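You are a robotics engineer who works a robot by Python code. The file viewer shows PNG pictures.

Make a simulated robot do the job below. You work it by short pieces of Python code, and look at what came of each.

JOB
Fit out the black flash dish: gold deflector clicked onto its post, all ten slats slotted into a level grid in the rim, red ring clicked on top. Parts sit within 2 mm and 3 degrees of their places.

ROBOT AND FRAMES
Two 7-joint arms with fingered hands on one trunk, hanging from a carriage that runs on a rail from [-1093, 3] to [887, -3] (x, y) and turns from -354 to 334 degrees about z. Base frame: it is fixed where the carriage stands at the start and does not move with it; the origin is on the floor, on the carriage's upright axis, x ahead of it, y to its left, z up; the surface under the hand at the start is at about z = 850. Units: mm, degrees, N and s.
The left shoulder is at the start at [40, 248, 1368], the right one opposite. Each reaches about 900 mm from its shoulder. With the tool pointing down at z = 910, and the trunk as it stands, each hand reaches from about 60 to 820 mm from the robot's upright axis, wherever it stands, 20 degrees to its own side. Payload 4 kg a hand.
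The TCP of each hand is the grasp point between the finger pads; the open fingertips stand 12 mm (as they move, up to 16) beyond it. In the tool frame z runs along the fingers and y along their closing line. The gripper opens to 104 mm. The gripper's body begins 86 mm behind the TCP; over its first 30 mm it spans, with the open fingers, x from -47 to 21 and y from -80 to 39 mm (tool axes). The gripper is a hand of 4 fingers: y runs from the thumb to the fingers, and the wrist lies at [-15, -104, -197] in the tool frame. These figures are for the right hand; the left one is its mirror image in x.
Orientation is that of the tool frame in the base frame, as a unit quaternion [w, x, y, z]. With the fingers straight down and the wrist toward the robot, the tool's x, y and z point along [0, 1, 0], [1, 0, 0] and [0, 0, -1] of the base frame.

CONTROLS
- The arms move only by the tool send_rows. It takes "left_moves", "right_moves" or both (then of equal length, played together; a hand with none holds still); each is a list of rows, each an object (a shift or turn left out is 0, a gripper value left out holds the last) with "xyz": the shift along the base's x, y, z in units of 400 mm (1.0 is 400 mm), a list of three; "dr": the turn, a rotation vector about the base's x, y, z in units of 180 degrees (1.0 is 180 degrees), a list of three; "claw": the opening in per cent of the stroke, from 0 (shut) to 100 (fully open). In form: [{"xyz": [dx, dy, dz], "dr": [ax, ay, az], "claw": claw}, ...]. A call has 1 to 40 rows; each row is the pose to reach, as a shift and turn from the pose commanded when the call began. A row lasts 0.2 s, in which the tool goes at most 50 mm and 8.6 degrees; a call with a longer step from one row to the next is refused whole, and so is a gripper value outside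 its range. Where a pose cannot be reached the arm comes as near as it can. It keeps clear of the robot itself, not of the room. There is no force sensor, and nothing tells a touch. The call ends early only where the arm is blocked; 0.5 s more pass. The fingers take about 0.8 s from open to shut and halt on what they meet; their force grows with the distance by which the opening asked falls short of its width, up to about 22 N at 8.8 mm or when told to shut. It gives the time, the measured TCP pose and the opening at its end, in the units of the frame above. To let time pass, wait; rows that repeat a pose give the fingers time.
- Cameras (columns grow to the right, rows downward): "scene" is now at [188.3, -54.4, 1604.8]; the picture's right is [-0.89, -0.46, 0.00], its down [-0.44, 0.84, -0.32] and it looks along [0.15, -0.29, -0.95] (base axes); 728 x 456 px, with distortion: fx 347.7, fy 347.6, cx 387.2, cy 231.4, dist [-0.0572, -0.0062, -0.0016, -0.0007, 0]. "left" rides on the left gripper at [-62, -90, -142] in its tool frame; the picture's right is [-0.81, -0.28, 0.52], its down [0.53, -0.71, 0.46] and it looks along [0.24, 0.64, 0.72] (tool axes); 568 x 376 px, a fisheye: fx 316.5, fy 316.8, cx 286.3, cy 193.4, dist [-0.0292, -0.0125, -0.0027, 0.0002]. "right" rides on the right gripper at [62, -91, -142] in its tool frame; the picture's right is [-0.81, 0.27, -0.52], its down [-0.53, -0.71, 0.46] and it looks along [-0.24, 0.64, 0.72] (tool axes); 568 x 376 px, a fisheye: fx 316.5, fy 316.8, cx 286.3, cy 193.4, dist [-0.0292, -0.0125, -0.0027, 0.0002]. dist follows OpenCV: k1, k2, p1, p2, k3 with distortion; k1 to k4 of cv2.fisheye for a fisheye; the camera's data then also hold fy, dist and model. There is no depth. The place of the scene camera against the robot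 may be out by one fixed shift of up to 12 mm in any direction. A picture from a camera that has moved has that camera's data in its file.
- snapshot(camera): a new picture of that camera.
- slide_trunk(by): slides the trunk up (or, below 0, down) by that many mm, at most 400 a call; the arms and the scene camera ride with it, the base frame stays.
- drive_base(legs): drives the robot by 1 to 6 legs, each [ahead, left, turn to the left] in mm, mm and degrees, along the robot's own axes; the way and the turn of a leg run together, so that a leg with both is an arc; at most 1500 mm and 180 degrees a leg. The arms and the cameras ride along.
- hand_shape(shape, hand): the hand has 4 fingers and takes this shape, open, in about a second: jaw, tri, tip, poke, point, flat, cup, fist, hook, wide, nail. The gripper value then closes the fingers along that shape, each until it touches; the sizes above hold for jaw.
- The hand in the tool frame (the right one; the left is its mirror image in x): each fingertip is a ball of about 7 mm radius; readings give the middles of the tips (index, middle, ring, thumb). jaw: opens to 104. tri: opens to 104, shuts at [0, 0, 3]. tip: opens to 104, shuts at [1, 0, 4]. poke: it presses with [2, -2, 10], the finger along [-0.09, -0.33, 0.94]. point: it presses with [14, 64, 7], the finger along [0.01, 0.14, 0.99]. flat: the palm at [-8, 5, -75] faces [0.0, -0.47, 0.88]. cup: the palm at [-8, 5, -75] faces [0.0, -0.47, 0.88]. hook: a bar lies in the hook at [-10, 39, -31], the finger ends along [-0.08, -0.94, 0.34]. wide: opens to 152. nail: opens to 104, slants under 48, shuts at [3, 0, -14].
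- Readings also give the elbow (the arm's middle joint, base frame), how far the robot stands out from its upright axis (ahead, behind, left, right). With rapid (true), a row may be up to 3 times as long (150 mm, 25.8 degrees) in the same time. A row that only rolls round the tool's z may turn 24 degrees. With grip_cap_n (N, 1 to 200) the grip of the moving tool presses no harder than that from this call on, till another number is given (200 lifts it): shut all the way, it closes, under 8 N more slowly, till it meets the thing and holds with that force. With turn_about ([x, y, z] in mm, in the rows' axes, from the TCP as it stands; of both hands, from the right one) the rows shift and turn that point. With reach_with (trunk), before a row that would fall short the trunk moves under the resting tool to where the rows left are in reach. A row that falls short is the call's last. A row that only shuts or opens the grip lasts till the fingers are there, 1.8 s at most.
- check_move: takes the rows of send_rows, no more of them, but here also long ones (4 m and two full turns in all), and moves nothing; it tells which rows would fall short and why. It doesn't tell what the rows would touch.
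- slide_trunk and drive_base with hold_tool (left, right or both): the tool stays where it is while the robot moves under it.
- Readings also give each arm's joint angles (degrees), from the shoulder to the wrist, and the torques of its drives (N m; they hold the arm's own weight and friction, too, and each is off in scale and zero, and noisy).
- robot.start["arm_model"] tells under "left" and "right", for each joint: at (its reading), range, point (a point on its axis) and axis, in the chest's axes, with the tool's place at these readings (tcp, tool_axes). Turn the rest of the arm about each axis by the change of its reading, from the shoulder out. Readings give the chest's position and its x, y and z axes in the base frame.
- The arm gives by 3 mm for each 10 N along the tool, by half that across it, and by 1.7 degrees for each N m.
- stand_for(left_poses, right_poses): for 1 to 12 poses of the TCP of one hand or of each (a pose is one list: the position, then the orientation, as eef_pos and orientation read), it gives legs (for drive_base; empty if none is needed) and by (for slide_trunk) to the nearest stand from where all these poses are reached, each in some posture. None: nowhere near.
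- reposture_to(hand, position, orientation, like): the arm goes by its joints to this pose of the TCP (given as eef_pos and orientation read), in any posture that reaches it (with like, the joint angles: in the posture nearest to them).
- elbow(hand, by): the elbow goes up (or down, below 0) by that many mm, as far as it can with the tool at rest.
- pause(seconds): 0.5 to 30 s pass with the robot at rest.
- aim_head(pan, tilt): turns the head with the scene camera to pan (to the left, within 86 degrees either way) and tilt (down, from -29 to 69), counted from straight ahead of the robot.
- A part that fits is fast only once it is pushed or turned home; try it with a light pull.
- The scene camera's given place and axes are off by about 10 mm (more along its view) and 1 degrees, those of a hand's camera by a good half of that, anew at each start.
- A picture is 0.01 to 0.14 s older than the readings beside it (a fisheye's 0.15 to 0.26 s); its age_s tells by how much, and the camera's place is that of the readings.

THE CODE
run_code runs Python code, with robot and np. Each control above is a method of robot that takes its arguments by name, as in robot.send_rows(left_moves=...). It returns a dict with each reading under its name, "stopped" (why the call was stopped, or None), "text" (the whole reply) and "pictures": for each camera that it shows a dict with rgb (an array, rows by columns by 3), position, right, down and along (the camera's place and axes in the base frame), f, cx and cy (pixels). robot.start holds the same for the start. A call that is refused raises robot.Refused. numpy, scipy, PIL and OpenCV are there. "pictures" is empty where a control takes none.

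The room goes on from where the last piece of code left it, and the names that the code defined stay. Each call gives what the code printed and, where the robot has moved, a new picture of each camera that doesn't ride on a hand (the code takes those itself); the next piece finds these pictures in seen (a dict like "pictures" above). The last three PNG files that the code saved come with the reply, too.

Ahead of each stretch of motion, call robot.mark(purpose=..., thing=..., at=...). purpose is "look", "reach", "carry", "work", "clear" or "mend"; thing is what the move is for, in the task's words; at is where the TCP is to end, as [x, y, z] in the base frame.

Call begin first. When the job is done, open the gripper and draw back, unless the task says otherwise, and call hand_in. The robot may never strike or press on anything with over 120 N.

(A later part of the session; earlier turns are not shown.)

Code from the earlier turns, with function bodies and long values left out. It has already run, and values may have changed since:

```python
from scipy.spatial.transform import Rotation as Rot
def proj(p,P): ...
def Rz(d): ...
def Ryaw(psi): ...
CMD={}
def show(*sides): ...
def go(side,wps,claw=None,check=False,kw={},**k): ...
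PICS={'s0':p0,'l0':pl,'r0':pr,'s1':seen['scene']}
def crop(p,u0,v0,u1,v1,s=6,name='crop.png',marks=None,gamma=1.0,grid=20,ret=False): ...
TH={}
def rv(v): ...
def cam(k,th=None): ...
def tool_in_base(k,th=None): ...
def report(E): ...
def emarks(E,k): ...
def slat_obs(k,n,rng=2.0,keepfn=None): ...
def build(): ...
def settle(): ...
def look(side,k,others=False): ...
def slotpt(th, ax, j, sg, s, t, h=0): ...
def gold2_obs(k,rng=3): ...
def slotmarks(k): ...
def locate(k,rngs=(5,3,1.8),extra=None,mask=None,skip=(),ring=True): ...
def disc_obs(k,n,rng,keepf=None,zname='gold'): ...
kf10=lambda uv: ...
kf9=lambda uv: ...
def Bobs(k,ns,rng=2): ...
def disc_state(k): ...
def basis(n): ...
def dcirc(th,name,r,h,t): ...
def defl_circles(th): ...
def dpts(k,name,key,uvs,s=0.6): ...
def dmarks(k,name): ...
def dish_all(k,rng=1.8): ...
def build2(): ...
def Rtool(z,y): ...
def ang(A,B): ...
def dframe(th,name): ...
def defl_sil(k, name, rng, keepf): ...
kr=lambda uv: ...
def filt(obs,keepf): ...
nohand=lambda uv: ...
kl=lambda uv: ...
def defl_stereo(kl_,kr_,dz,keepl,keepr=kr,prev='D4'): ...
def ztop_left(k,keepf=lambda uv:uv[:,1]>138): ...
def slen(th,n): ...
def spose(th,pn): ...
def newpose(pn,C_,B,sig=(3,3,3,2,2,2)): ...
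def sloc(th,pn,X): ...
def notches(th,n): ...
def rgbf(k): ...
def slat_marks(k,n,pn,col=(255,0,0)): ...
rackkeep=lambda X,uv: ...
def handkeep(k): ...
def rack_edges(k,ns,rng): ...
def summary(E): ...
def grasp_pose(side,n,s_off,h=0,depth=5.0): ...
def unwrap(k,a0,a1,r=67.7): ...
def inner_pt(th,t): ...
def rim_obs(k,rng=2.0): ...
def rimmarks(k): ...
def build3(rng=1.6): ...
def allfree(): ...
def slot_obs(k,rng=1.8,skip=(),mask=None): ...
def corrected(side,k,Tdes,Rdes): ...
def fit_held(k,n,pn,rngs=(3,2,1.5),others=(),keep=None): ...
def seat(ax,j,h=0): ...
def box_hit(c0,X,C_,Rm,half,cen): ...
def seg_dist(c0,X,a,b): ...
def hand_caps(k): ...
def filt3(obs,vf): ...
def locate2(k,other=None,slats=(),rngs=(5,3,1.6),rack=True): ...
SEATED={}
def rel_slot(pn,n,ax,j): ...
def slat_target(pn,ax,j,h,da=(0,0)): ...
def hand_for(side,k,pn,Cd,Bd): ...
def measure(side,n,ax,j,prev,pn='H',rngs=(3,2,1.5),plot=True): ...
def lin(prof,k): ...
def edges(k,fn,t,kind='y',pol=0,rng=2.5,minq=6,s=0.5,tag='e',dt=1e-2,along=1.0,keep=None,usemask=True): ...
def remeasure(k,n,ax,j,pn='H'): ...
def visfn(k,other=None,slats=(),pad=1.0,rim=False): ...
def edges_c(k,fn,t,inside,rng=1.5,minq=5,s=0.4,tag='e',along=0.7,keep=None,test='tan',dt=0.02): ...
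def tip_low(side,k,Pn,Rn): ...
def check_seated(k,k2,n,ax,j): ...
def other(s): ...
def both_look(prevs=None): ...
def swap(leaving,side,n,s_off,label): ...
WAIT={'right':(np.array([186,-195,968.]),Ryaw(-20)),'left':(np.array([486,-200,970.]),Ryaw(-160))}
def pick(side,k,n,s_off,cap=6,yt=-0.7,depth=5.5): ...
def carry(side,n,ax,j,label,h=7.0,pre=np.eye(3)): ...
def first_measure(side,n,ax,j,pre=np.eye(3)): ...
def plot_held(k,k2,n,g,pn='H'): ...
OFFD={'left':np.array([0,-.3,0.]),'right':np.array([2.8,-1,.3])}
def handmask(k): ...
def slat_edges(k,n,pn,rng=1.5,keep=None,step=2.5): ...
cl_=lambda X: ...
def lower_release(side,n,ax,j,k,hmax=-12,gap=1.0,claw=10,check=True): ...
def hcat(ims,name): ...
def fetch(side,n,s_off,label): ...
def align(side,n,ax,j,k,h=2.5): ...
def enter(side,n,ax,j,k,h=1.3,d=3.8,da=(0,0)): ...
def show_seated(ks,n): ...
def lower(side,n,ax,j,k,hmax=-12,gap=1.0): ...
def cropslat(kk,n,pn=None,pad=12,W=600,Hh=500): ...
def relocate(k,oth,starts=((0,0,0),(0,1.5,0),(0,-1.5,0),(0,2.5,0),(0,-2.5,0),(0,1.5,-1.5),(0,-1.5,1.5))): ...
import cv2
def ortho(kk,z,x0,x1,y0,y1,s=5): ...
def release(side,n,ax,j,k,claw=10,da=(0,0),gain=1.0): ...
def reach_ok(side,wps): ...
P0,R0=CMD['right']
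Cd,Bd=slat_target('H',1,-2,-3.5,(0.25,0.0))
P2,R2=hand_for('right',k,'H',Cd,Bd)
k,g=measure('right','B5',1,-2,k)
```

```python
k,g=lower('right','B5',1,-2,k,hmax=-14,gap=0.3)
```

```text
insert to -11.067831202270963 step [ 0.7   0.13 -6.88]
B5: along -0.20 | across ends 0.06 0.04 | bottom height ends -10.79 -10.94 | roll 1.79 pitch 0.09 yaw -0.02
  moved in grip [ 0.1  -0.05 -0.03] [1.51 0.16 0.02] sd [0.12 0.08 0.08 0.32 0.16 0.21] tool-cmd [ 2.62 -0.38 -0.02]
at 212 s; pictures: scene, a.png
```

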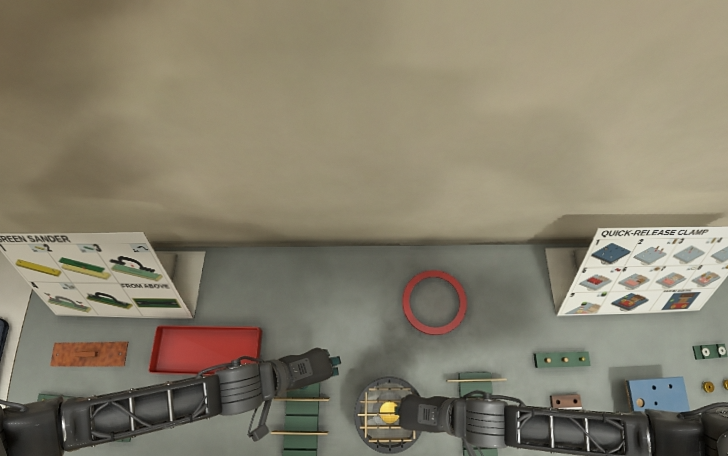

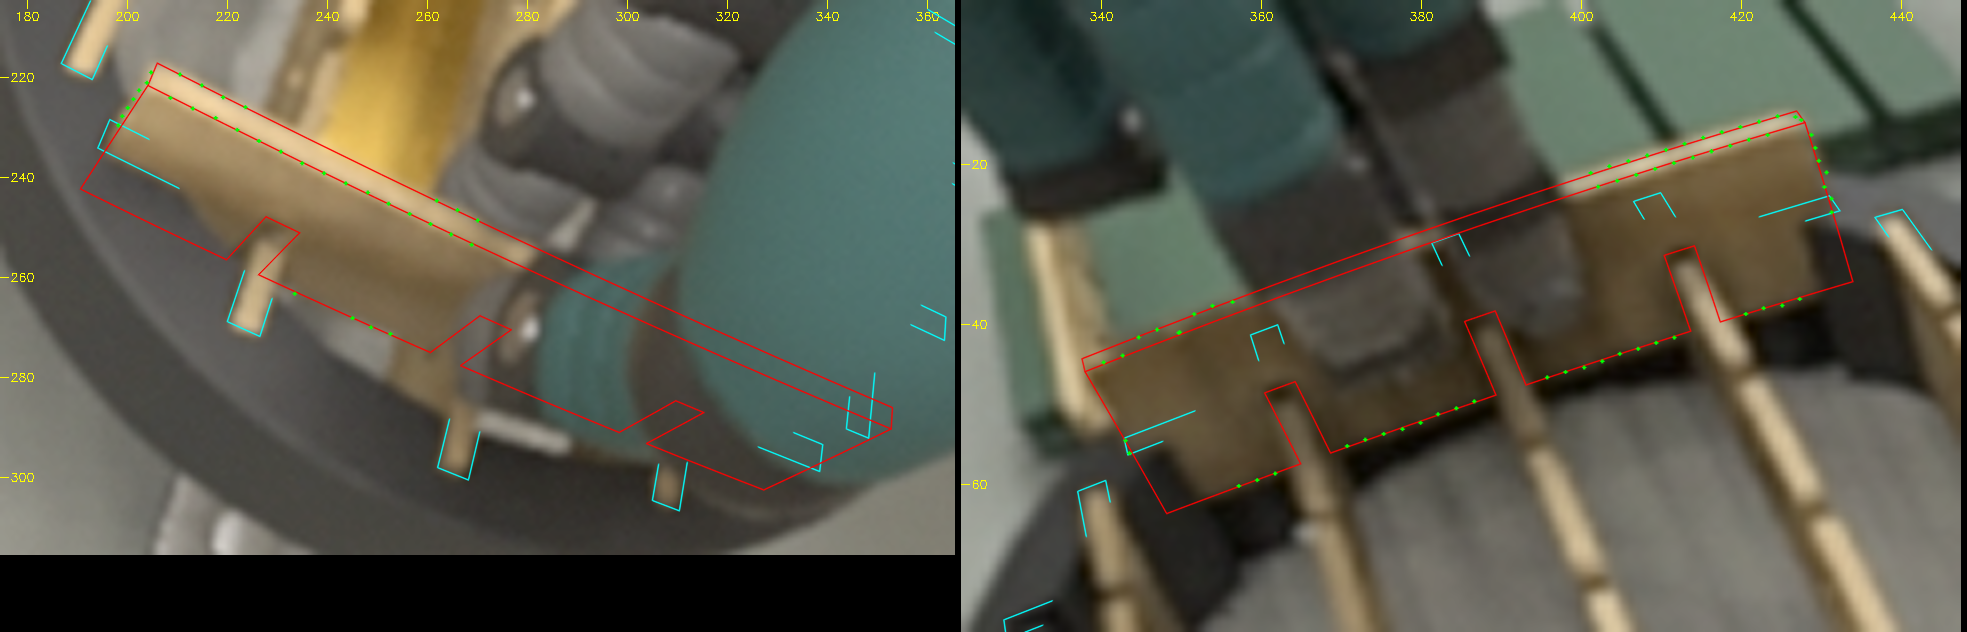

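```python
ks,g=release('right','B5',1,-2,k,gain=0)
```

```text
step [0. 0. 0.]
B5: along 0.08 | across ends -0.10 0.12 | bottom height ends -25.66 -25.36 | roll -0.29 pitch -0.18 yaw 0.13
  points 47 sd [0.14 0.7  0.13 0.57 0.26 0.28]
at 214 s; pictures: scene, a.png
```

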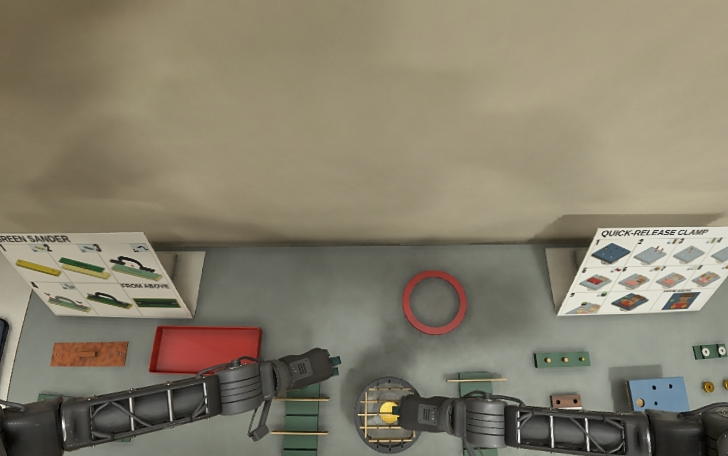

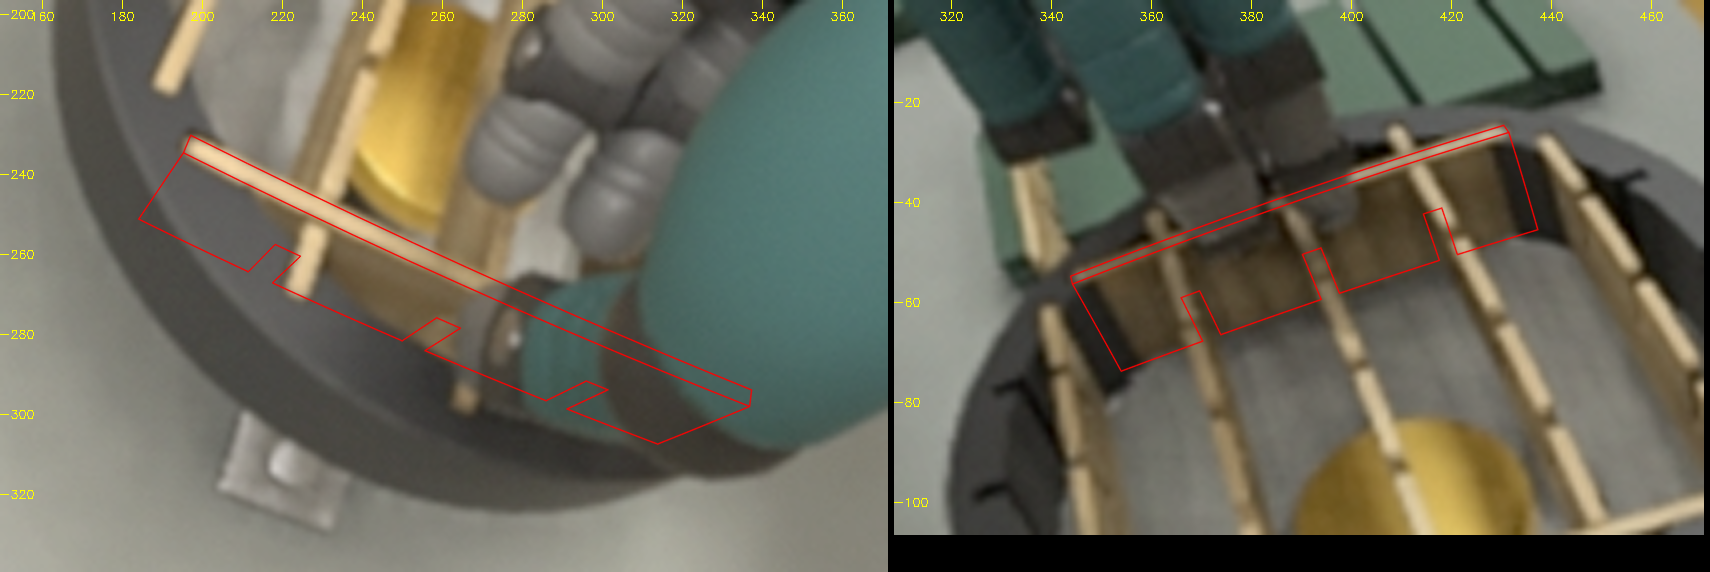

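```python
fetch('right','B1',0,'long slat')
ks=both_look()
k=ks['right']; T,A=tool_in_base(k); print('tool-cmd',T-CMD['right'][0])
hcat([crop(PICS[k],100,50,460,376,2,gamma=0.8,ret=True,marks=slat_marks(k,'B1','PB1')),cropslat(k,'B1'),crop(PICS[ks['left']],310,10,500,170,3,gamma=0.8,ret=True)],'a.png')
```

```text
right meas [ 120.5 -174.4  895.2] cmd [ 119.73 -173.91  895.7 ] yaw -96.13 zaxis(deg) [ 0.78 -4.74] w 15.1 q [-47.7, 21.0, -20.9, 103.6, -58.2, -27.2, 81.3] el [-19.1, 171.5, 1323.0]
t 218.0 base [334.3, 0.5, -90.7] chest z 1549.4 out [251.0, 251.0, 596.0, 428.0]
tool-cmd [ 1.6  -1.23  0.48]
at 218 s; pictures: scene, a.png
```

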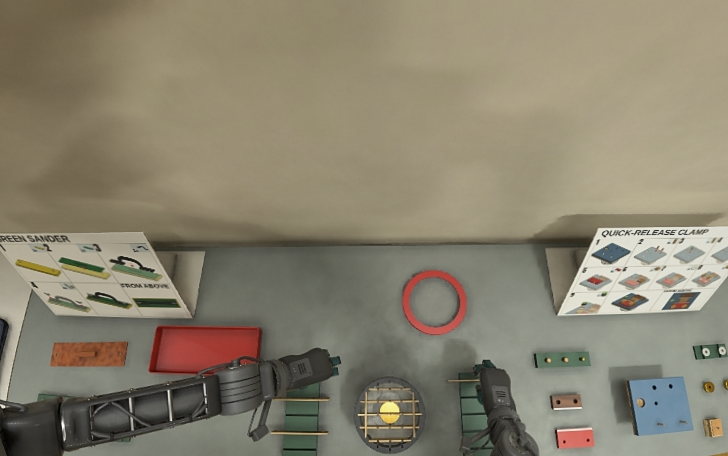

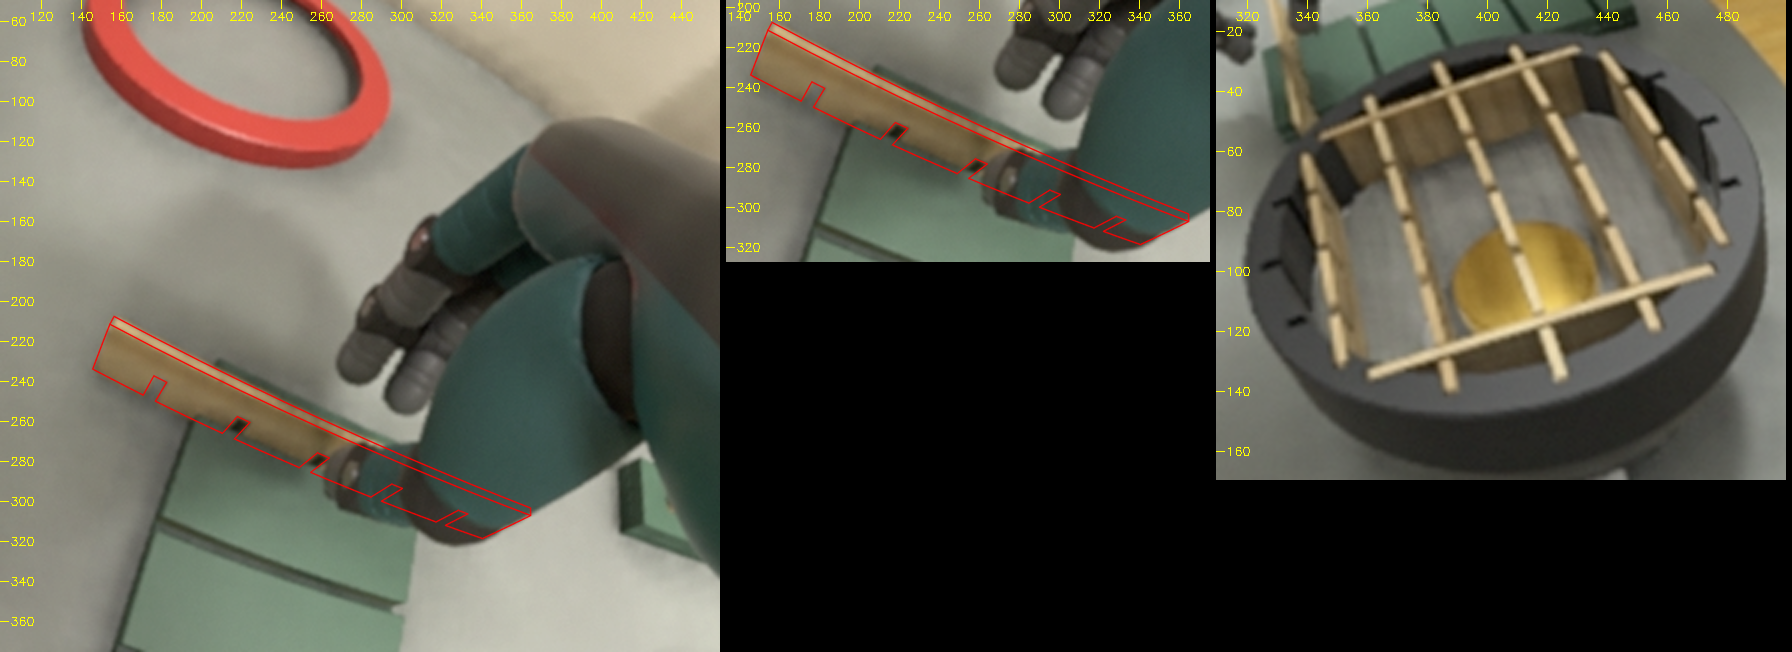

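```python
import types,dis
G=globals(); used={}
def gl(code):
    s={i.argval for i in dis.get_instructions(code) if i.opname in('LOAD_GLOBAL',)}
    for c in code.co_consts:
        if isinstance(c,types.CodeType): s|=gl(c)
    return s
for nm,f_ in list(G.items()):
    if isinstance(f_,types.FunctionType) and f_.__globals__ is G:
        for v in gl(f_.__code__):
            if v in G and not callable(G[v]) and not isinstance(G[v],types.ModuleType): used.setdefault(v,[]).append(nm)
print({a:b[:4] for a,b in used.items()})
```

```text
{'AM': ['fk', 'ik', 'ik_el'], 'R0': ['Ryaw'], 'PLACED': ['f', 'measure', 'remeasure', 'check_seated'], 'NK': ['f', 'measure', 'both_look', 'first_measure'], 'PRI': ['f', 'par', 'solve', 'measure'], 'ST': ['meas', 'upd', 'show', 'snap'], 'CMD': ['resync', 'show', 'path', 'torows'], 'robot': ['send', 'snap', 'settle', 'swap'], 'PICS': ['snap', 'addpic', 'cam', 'solve'], 'TH': ['par', 'cam', 'solve', 'on_circ'], 'OBS': ['pt'], 'Ls': ['overlay'], 'MOUNT': ['nominal', 'mount'], 'PR': ['handmask'], 'PL': ['handmask'], 'NOTCH': ['slat_obs', 'notches', 'slat_edges', 'slat_marks'], 'DISC_C': ['disc_state'], 'DC': ['defl_stereo'], 'KIND': ['slen'], 'RZ': ['grasp_pose'], 'As': ['build3'], 'Bs': ['build3'], 'SEATED': ['locate2', 'check_seated'], 'INRACK': ['locate2', 'pick'], 'GAM': ['lin'], 'OFF': ['swap', 'fetch'], 'WAIT': ['swap'], 'GR': ['pick', 'carry', 'first_measure'], 'OFFD': ['carry']}
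at 218 s; pictures: none, as the robot has not moved
```

```python
R0=np.array([[0,1,0],[1,0,0],[0,0,-1.]]); print(Ryaw(-160),WAIT['left'][1])
TH['PB1']=np.array([122.45,-173.0,880.65,0.0,0.05,0.05])
OFFD['right']=np.array([2.5,0.3,-0.2])
pick('right',k,'B1',0,cap=6,yt=-1.0,depth=5.0); show('right')
carry('right','B1',1,0,'long slat',h=9)
k,g=first_measure('right','B1',1,0)
```

```text
[[ 0.34 -0.94  0.  ]
 [-0.94 -0.34  0.  ]
 [ 0.    0.   -1.  ]] [[ 0.34 -0.94  0.  ]
 [-0.94 -0.34  0.  ]
 [ 0.    0.   -1.  ]]
gripped [[9.6, 4.4, 4.6], [-9.3, 5.2, 4.0], [-24.4, -6.8, -57.9], [0.2, -8.8, 2.7]] 0.2
right meas [ 122.1 -173.9  878.6] cmd [ 120.85 -172.77  878.92] yaw -90.23 zaxis(deg) [-0.   -0.23] w 0.2 q [-42.6, 26.3, -25.8, 101.7, -46.0, -29.3, 71.7] el [-44.7, 145.0, 1314.3]
t 220.1 base [334.3, 0.5, -90.7] chest z 1549.4 out [251.0, 224.0, 596.0, 458.0]
right meas [ 335.6 -108.2  963.8] cmd [ 335.48 -108.58  962.89] yaw -0.24 zaxis(deg) [0.   0.16] w 0.2 q [6.9, 39.1, -84.3, 112.9, 18.9, -38.3, -12.7] el [-97.2, -72.2, 1280.6]
t 224.7 base [334.3, 0.5, -90.7] chest z 1549.9 out [251.0, 94.0, 595.0, 496.0]
[[9.1, 2.1, 4.9], [-9.3, 5.2, 4.0], [-25.1, -3.8, -65.3], [0.2, -10.1, 4.3]]
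B1: along -2.27 | across ends -7.26 13.92 | bottom height ends 9.61 8.84 | roll -1.04 pitch 0.23 yaw 8.34
  inliers 222 in tool [-1.66 -3.57 -1.78] turn in grip [-1.04 -0.28 -8.14] tool-cmd [ 1.27 -0.22 -0.5 ]
at 225 s; pictures: scene, a.png
```

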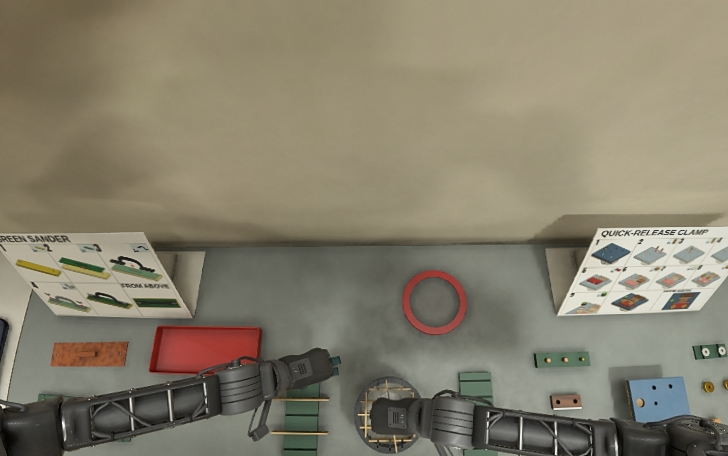

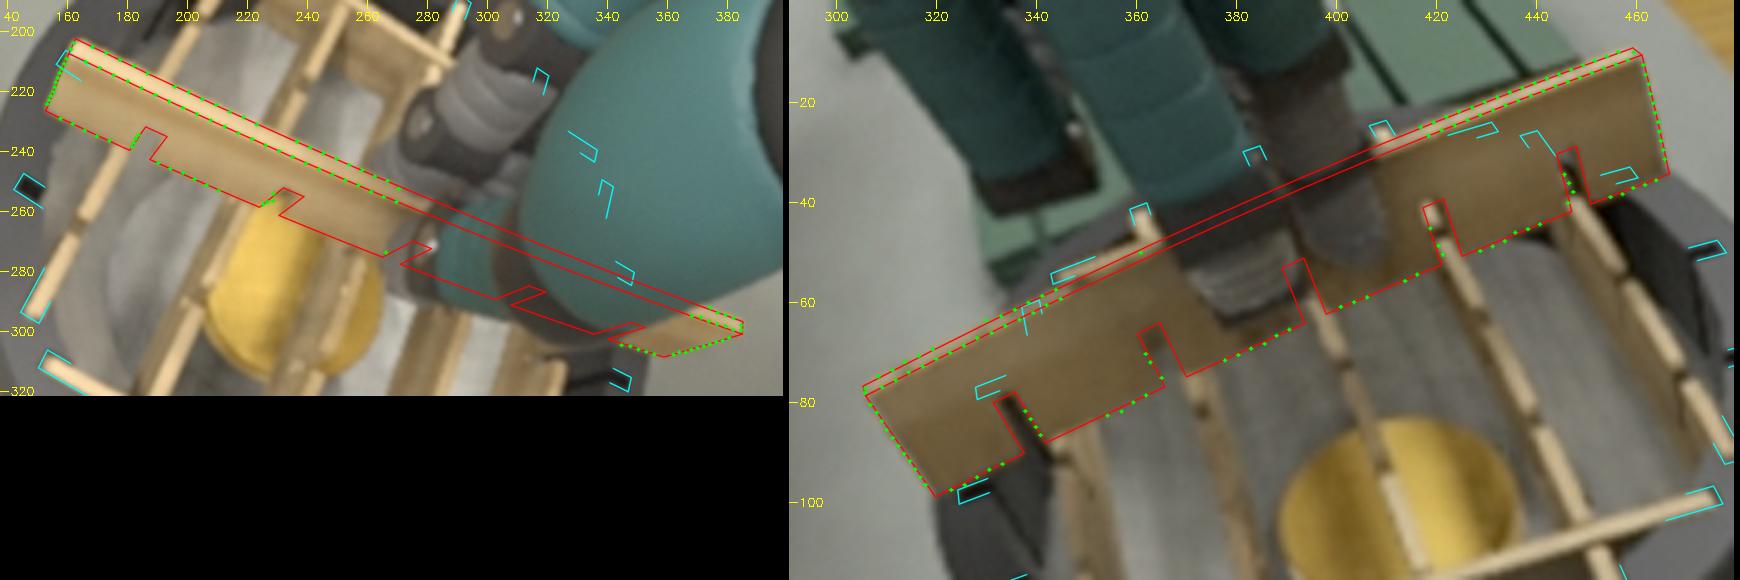

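```python
k,g=align('right','B1',1,0,k,h=3.0)
```

```text
B1: along -1.13 | across ends -0.94 -0.59 | bottom height ends 4.16 3.77 | roll 0.31 pitch 0.16 yaw 0.14
  moved in grip [-0.03  0.02  0.04] [ 0.05  0.02 -0.01] sd [0.04 0.05 0.04 0.16 0.05 0.03] tool-cmd [ 2.18 -1.3   0.4 ]
at 226 s; pictures: scene, a.png
```

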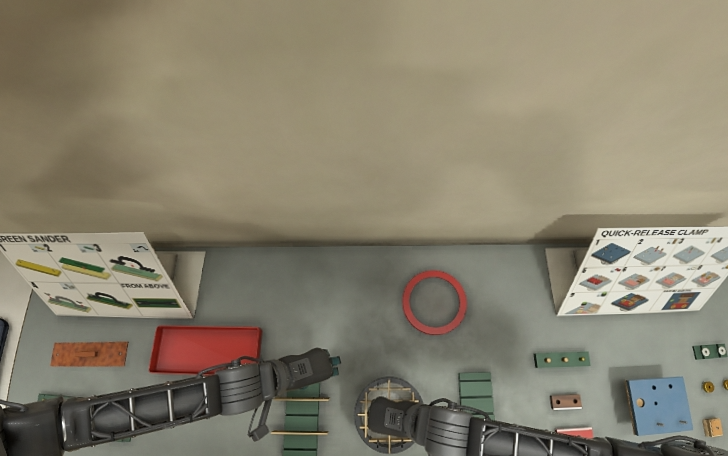

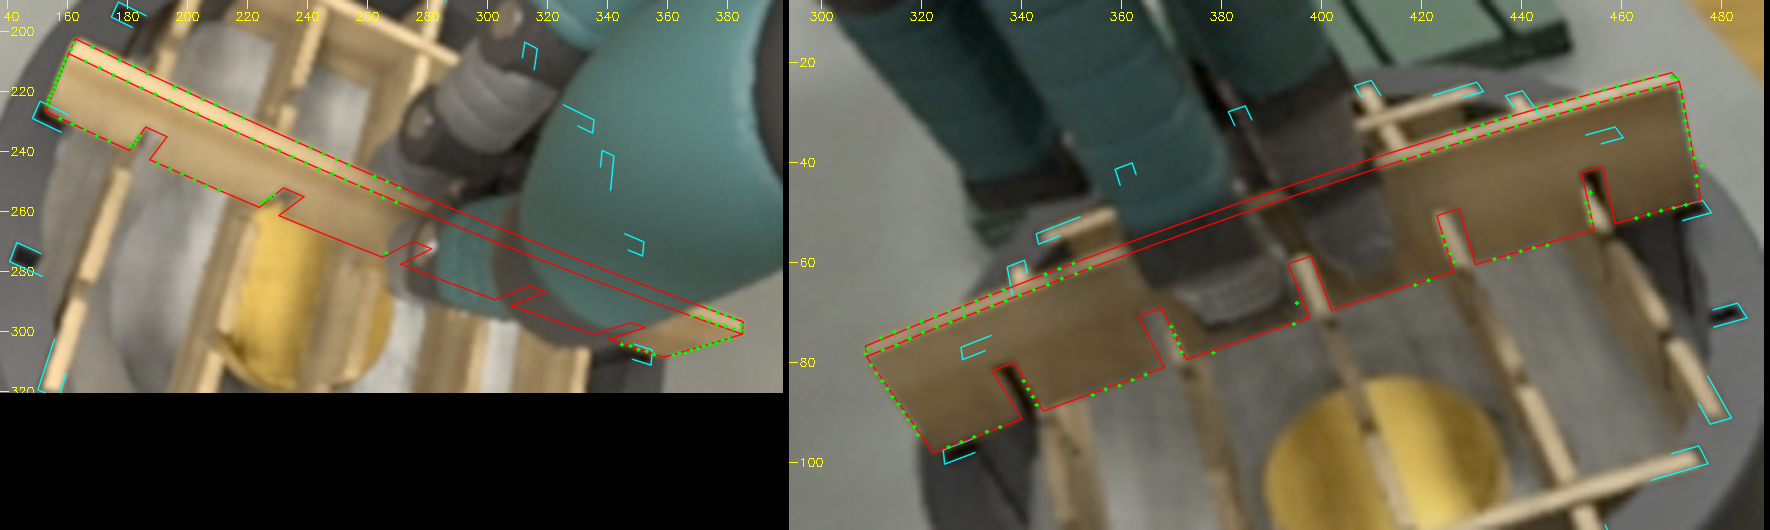

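```python
print(k,ks,[(kk,PICS[kk]['cmd'][0].round().tolist()) for kk in list(PICS)[-30:] if kk[0]=='r'])
def lowprof(kk,n,z=-0.5):
    ax,j=SEATED[n]; Cs,B_=seat(0,j); L_=slen(TH,n); s=np.arange(-L_/2-4,L_/2+4,0.1)
    out=0
    for dy in (-0.6,0,0.6):
        X=Cs+np.c_[s,np.full(len(s),dy),np.full(len(s),z)]@B_.T; uv=proj(cam(kk),X).astype(np.float32)
        out=out+cv2.remap(PICS[kk]['rgb'].astype(np.float32),uv[None,:,0],uv[None,:,1],cv2.INTER_CUBIC)[0]
    return s,out[:,0]/3
from scipy.ndimage import gaussian_filter1d as gf
def notchpos(kk,n):
    s,v=lowprof(kk,n); res=[]
    for x in notches(TH,n):
        m=np.abs(s-x)<4.5; w=np.clip(np.percentile(v[np.abs(s-x)<8],70)-v[m],0,None); w=np.clip(w-0.4*w.max(),0,None)
        res.append(round(float((w*s[m]).sum()/max(w.sum(),1e-6)-x),2))
    return res
for kk in ('l67',ks['left'],'r61','r66','r65'):
    print(kk,{n:notchpos(kk,n) for n in ('A1','B2','B4','A5','A3')})
def ortho2(kk,z=929.5,s=5):
    im=ortho(kk,z,252,422,-193,-23,s).copy()
    for ax in (0,1):
        for j in range(-2,3):
            Cs,_=seat(ax,j); B_=Rz(TH['dish'][3]+90*ax)
            for t in np.arange(-78,78,2.):
                p=Cs+B_[:,0]*t; u=int(round((422-p[0])*s)); v=int(round((p[1]+193)*s))
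                if 0<=u<im.shape[1] and 0<=v<im.shape[0]: im[v,u]=(255,0,0)
    return im
hcat([ortho2(ks['left']),ortho2(k)],'a.png')
```

```text
r82 {'left': 'l80', 'right': 'r80'} [('r68', [390.0, -106.0, 963.0]), ('r69', [391.0, -111.0, 957.0]), ('r70', [390.0, -109.0, 951.0]), ('r71', [390.0, -109.0, 944.0]), ('r72', [390.0, -110.0, 944.0]), ('r73', [120.0, -20.0, 896.0]), ('r74', [282.0, -108.0, 962.0]), ('r75', [282.0, -110.0, 957.0]), ('r76', [282.0, -109.0, 952.0]), ('r77', [282.0, -109.0, 951.0]), ('r78', [283.0, -109.0, 944.0]), ('r79', [283.0, -109.0, 944.0]), ('r80', [120.0, -174.0, 896.0]), ('r81', [335.0, -109.0, 963.0]), ('r82', [339.0, -107.0, 957.0])]
l67 {'A1': [0.25, 0.25, 0.35], 'B2': [0.9, 0.69, 0.51, 0.39, 0.62], 'B4': [0.21, 0.46, 0.36, 0.35, -0.02], 'A5': [0.01, -0.2, -0.04, -0.35, -0.28], 'A3': [-0.05, 0.13, -0.07]}
l80 {'A1': [0.15, 0.08, -0.02], 'B2': [1.6, 0.72, 0.4, 0.24, 2.05], 'B4': [-0.18, 0.35, 0.38, 0.39, 0.53], 'A5': [-0.4, 0.28, 0.37, 0.29, 1.93], 'A3': [-0.06, 0.13, -0.02]}
r61 {'A1': [-0.89, -1.14, -1.82], 'B2': [-0.36, -0.38, -0.33, -0.53, -0.8], 'B4': [-0.59, -0.82, -1.12, -1.01, -1.57], 'A5': [-1.01, -1.01, -1.2, -1.08, -1.75], 'A3': [2.57, 1.75, -2.47]}
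r66 {'A1': [-0.87, -1.13, -2.0], 'B2': [-0.38, -0.6, -0.28, -0.4, -0.53], 'B4': [-0.69, -0.92, -1.34, -1.25, -1.27], 'A5': [-0.96, -1.21, 1.13, -2.48, 3.76], 'A3': [-1.25, 0.75, -1.51]}
r65 {'A1': [-0.87, -1.11, -1.96], 'B2': [-0.35, -0.56, -0.22, -0.41, -0.4], 'B4': [-0.87, -0.88, -1.05, -0.74, -1.41], 'A5': [-0.99, -1.14, -0.97, -1.44, 2.01], 'A3': [-0.74, -1.73, -0.54]}
at 226 s; pictures: a.png
```

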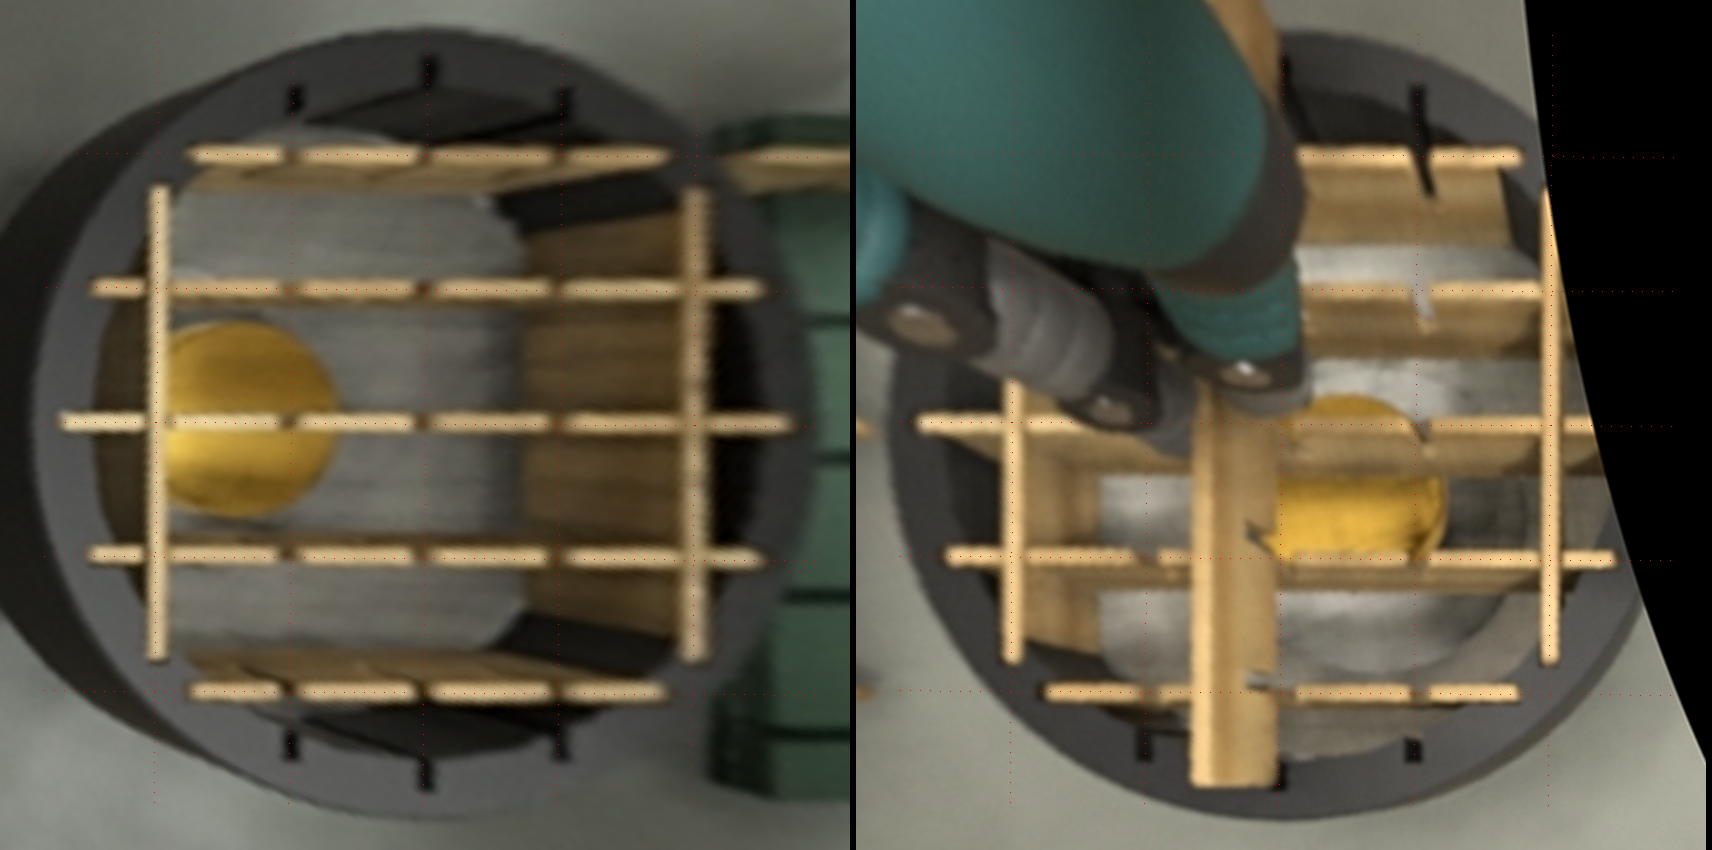

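```python
k,g=enter('right','B1',1,0,k,h=1.6,d=4.2,da=(0.15,0.1))
```

```text
step [-0.98  1.21 -2.34]
B1: along 1.60 | across ends -0.00 0.08 | bottom height ends -7.08 0.59 | roll 0.11 pitch -3.01 yaw 0.03
  moved in grip [ 0.11 -0.44 -0.14] [ 0.28 -3.08  0.35] sd [0.04 0.05 0.05 0.17 0.05 0.04] tool-cmd [ 2.19 -0.75 -0.13]
at 228 s; pictures: scene, a.png
```

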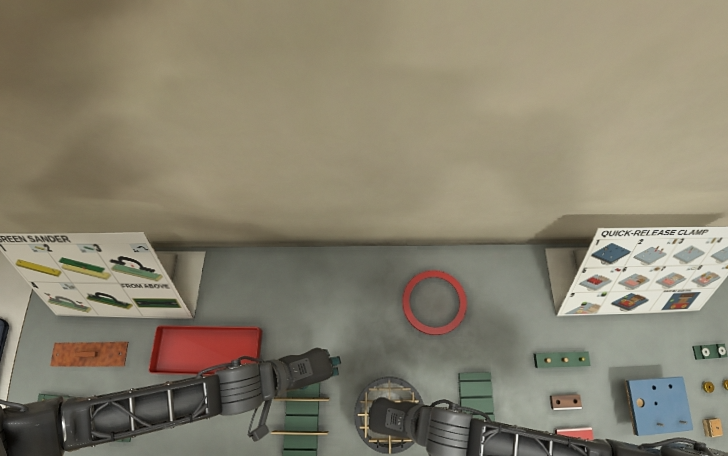

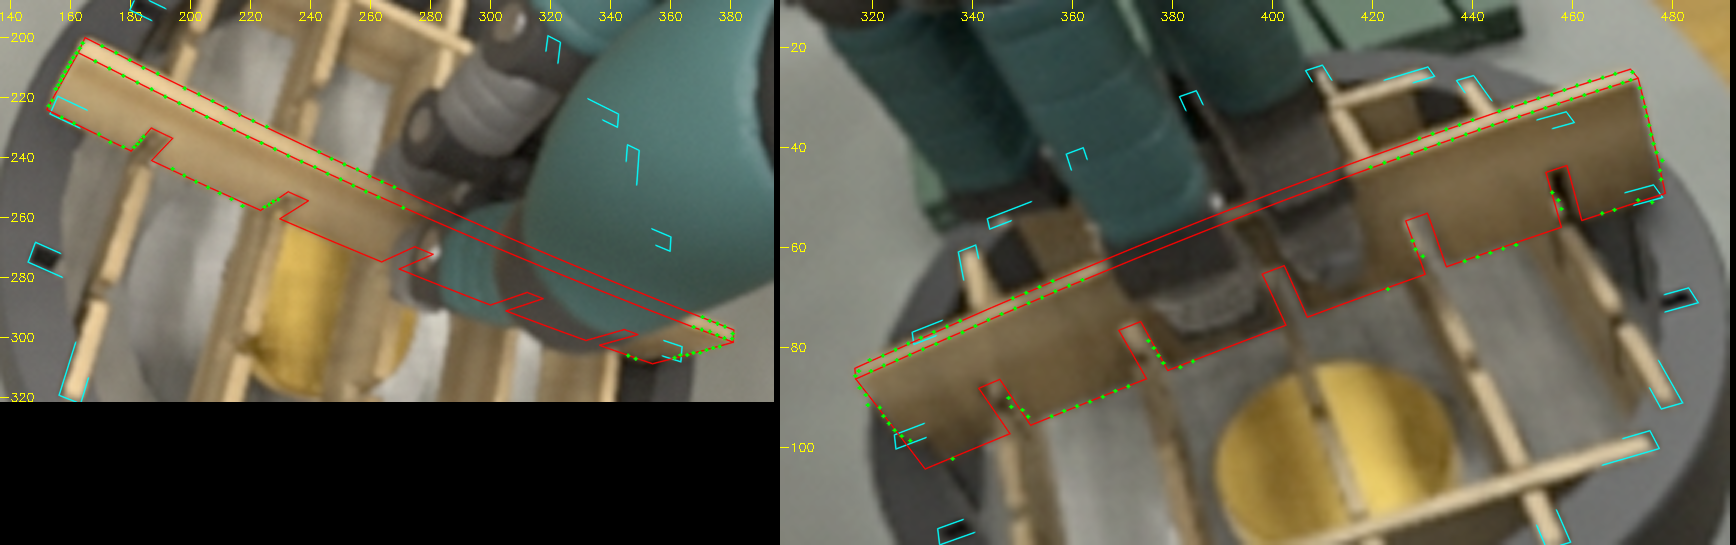

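```python
Pa,Ra=CMD['right']
Rb=Rot.from_rotvec(np.radians([-0.8,0,0])).as_matrix()@Ra   # lowers the +y end a little
go('right',[(Pa+[0,-1.3,0.3],Ra),(Pa+[0,-1.1,-0.7],Rb)],v=1.2,w=1.0,blend=0.1); settle()
k,g=measure('right','B1',1,0,k)
```

```text
B1: along -0.27 | across ends 0.26 -0.16 | bottom height ends -4.61 -4.17 | roll 0.11 pitch -0.17 yaw -0.16
  moved in grip [0.02 0.36 0.04] [-0.03  2.36 -0.2 ] sd [0.04 0.05 0.05 0.18 0.05 0.04] tool-cmd [ 2.15 -0.65 -0.59]
at 230 s; pictures: scene, a.png
```

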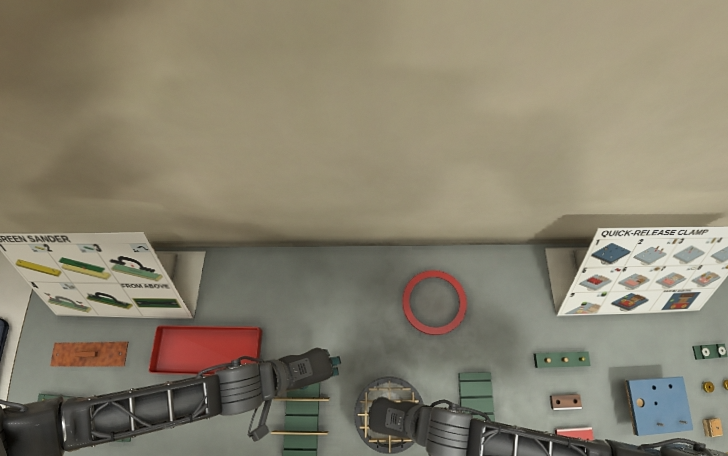

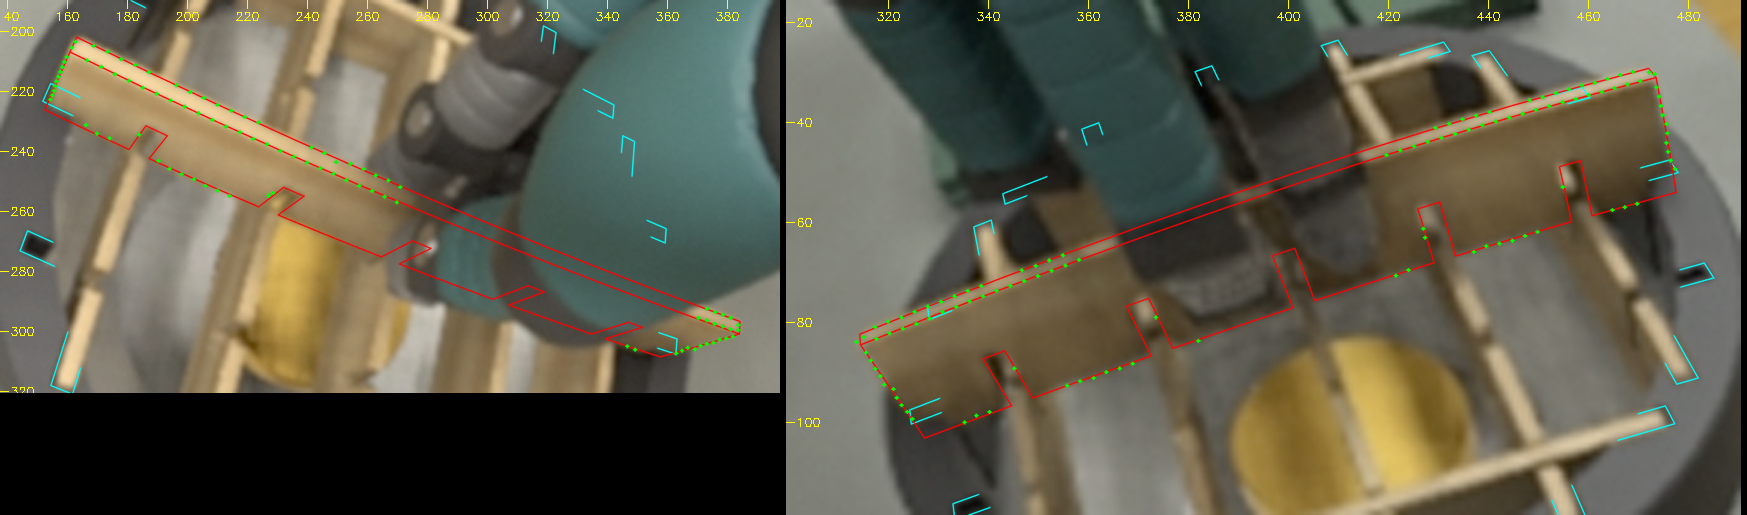

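```python
k,g=lower('right','B1',1,0,k,hmax=-14,gap=0.3)
```

```text
insert to -8.944146954834036 step [ 0.    0.35 -4.55]
B1: along 0.71 | across ends 0.08 -0.14 | bottom height ends -9.35 -9.21 | roll -0.19 pitch -0.05 yaw -0.09
  moved in grip [-0.03  0.08  0.03] [-0.28  0.05  0.07] sd [0.04 0.06 0.05 0.2  0.06 0.04] tool-cmd [ 2.13 -0.05 -0.96]
at 231 s; pictures: scene, a.png
```

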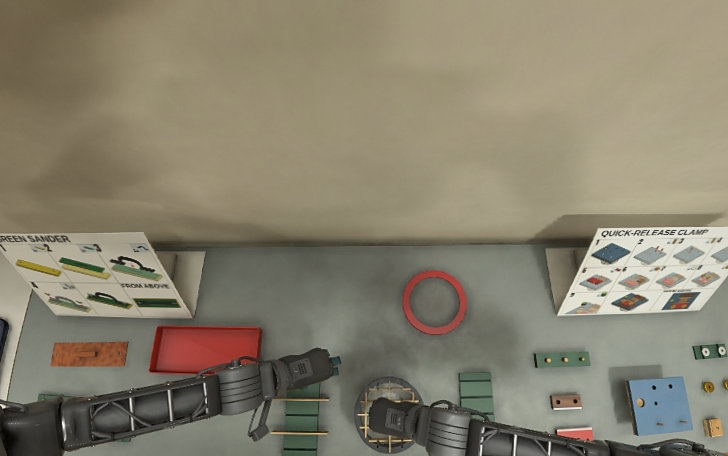

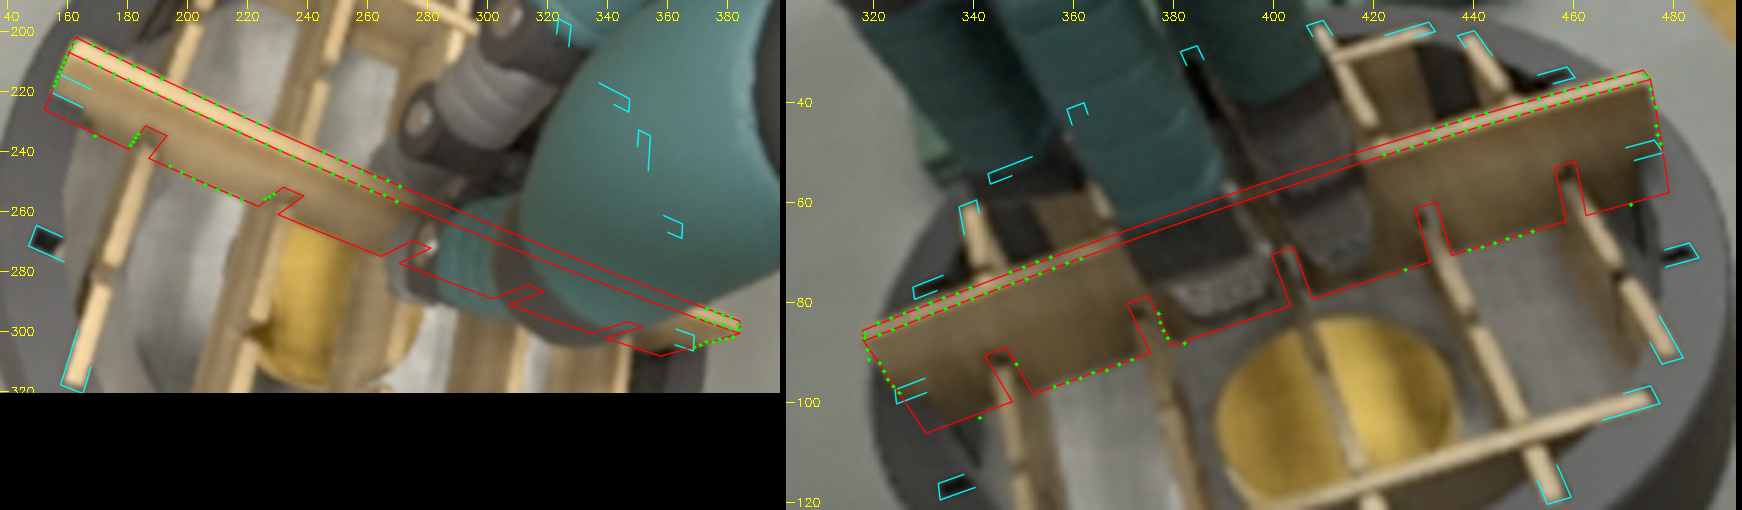

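```python
ks,g=release('right','B1',1,0,k,da=(-0.05,0.15))
```

```text
step [-0.11 -0.73  0.  ]
B1: along 0.03 | across ends 0.20 0.37 | bottom height ends -25.62 -25.44 | roll 0.07 pitch -0.07 yaw 0.07
  points 99 sd [0.13 0.7  0.12 0.22 0.14 0.15]
at 233 s; pictures: scene, a.png
```

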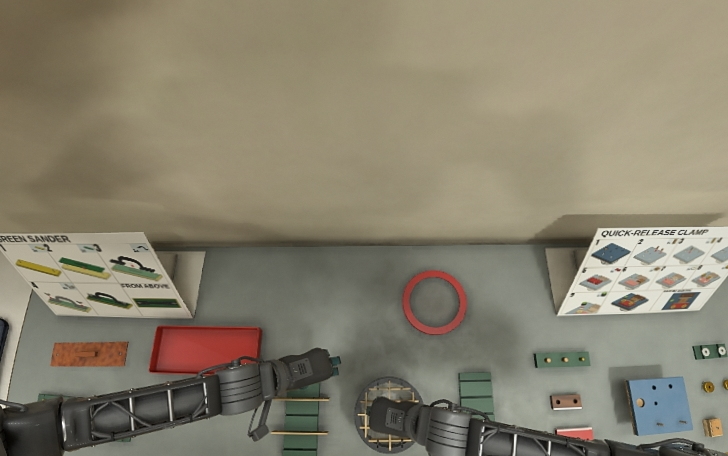

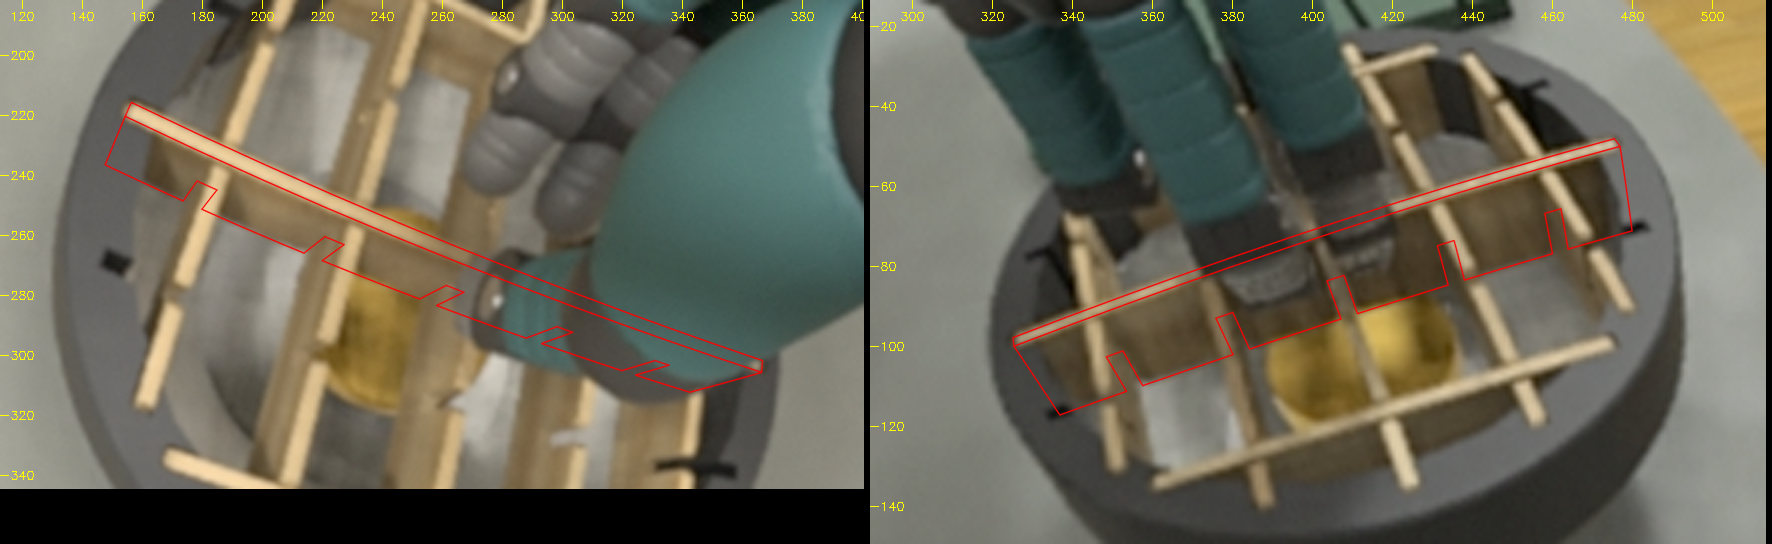

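```python
Pg,Rg=grasp_pose('left','A2',0,h=17); Cs,_=seat(1,-1,34)
t=reach_ok('left',[(Pg,Rg),(Pg+[0,0,70],Rg),(np.r_[Cs[:2],976],Ryaw(-180)),(Cs-[0,0,22],Ryaw(-180))]); print(t)
if t.startswith('every row'):
    swap('right','left','A2',0,'medium slat')
    ks=both_look()
    k=ks['left']; T,A=tool_in_base(k); print('tool-cmd',T-CMD['left'][0])
    hcat([crop(PICS[k],110,100,470,376,2,gamma=0.8,ret=True,marks=slat_marks(k,'A2','PA2')+slat_marks(k,'A4','PA4')),cropslat(k,'A2',W=500),crop(PICS[ks['right']],70,10,270,180,3,gamma=0.8,ret=True)],'a.png')
```

```text
every row is in reach
left fingertips at the last pose, as now bent (base frame): [[294.0, -100.0, 938.0], [294.0, -117.0, 938.0], [317.0, -133.0, 997.0], [327.0, -109.0, 939.0]]
left meas [ 554.  -136.2  895.9] cmd [ 551.87 -135.57  897.  ] yaw -90.34 zaxis(deg) [0.   0.23] w 17.8 q [-44.6, 37.4, -34.1, 106.1, -53.6, -36.8, 89.1] el [767.9, 122.2, 1344.0]
right meas [ 186.8 -194.1  968.7] cmd [ 186. -195.  968.] yaw -20.04 zaxis(deg) [-0.38 -0.26] w 15.9 q [5.4, 60.4, -74.1, 116.7, 22.7, -23.3, -1.0] el [-181.2, -60.8, 1361.9]
t 236.8 base [334.3, 0.5, -90.7] chest z 1550.3 out [249.0, 211.0, 514.0, 590.0]
tool-cmd [ 0.24 -2.12  0.2 ]
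at 237 s; pictures: scene, a.png
```

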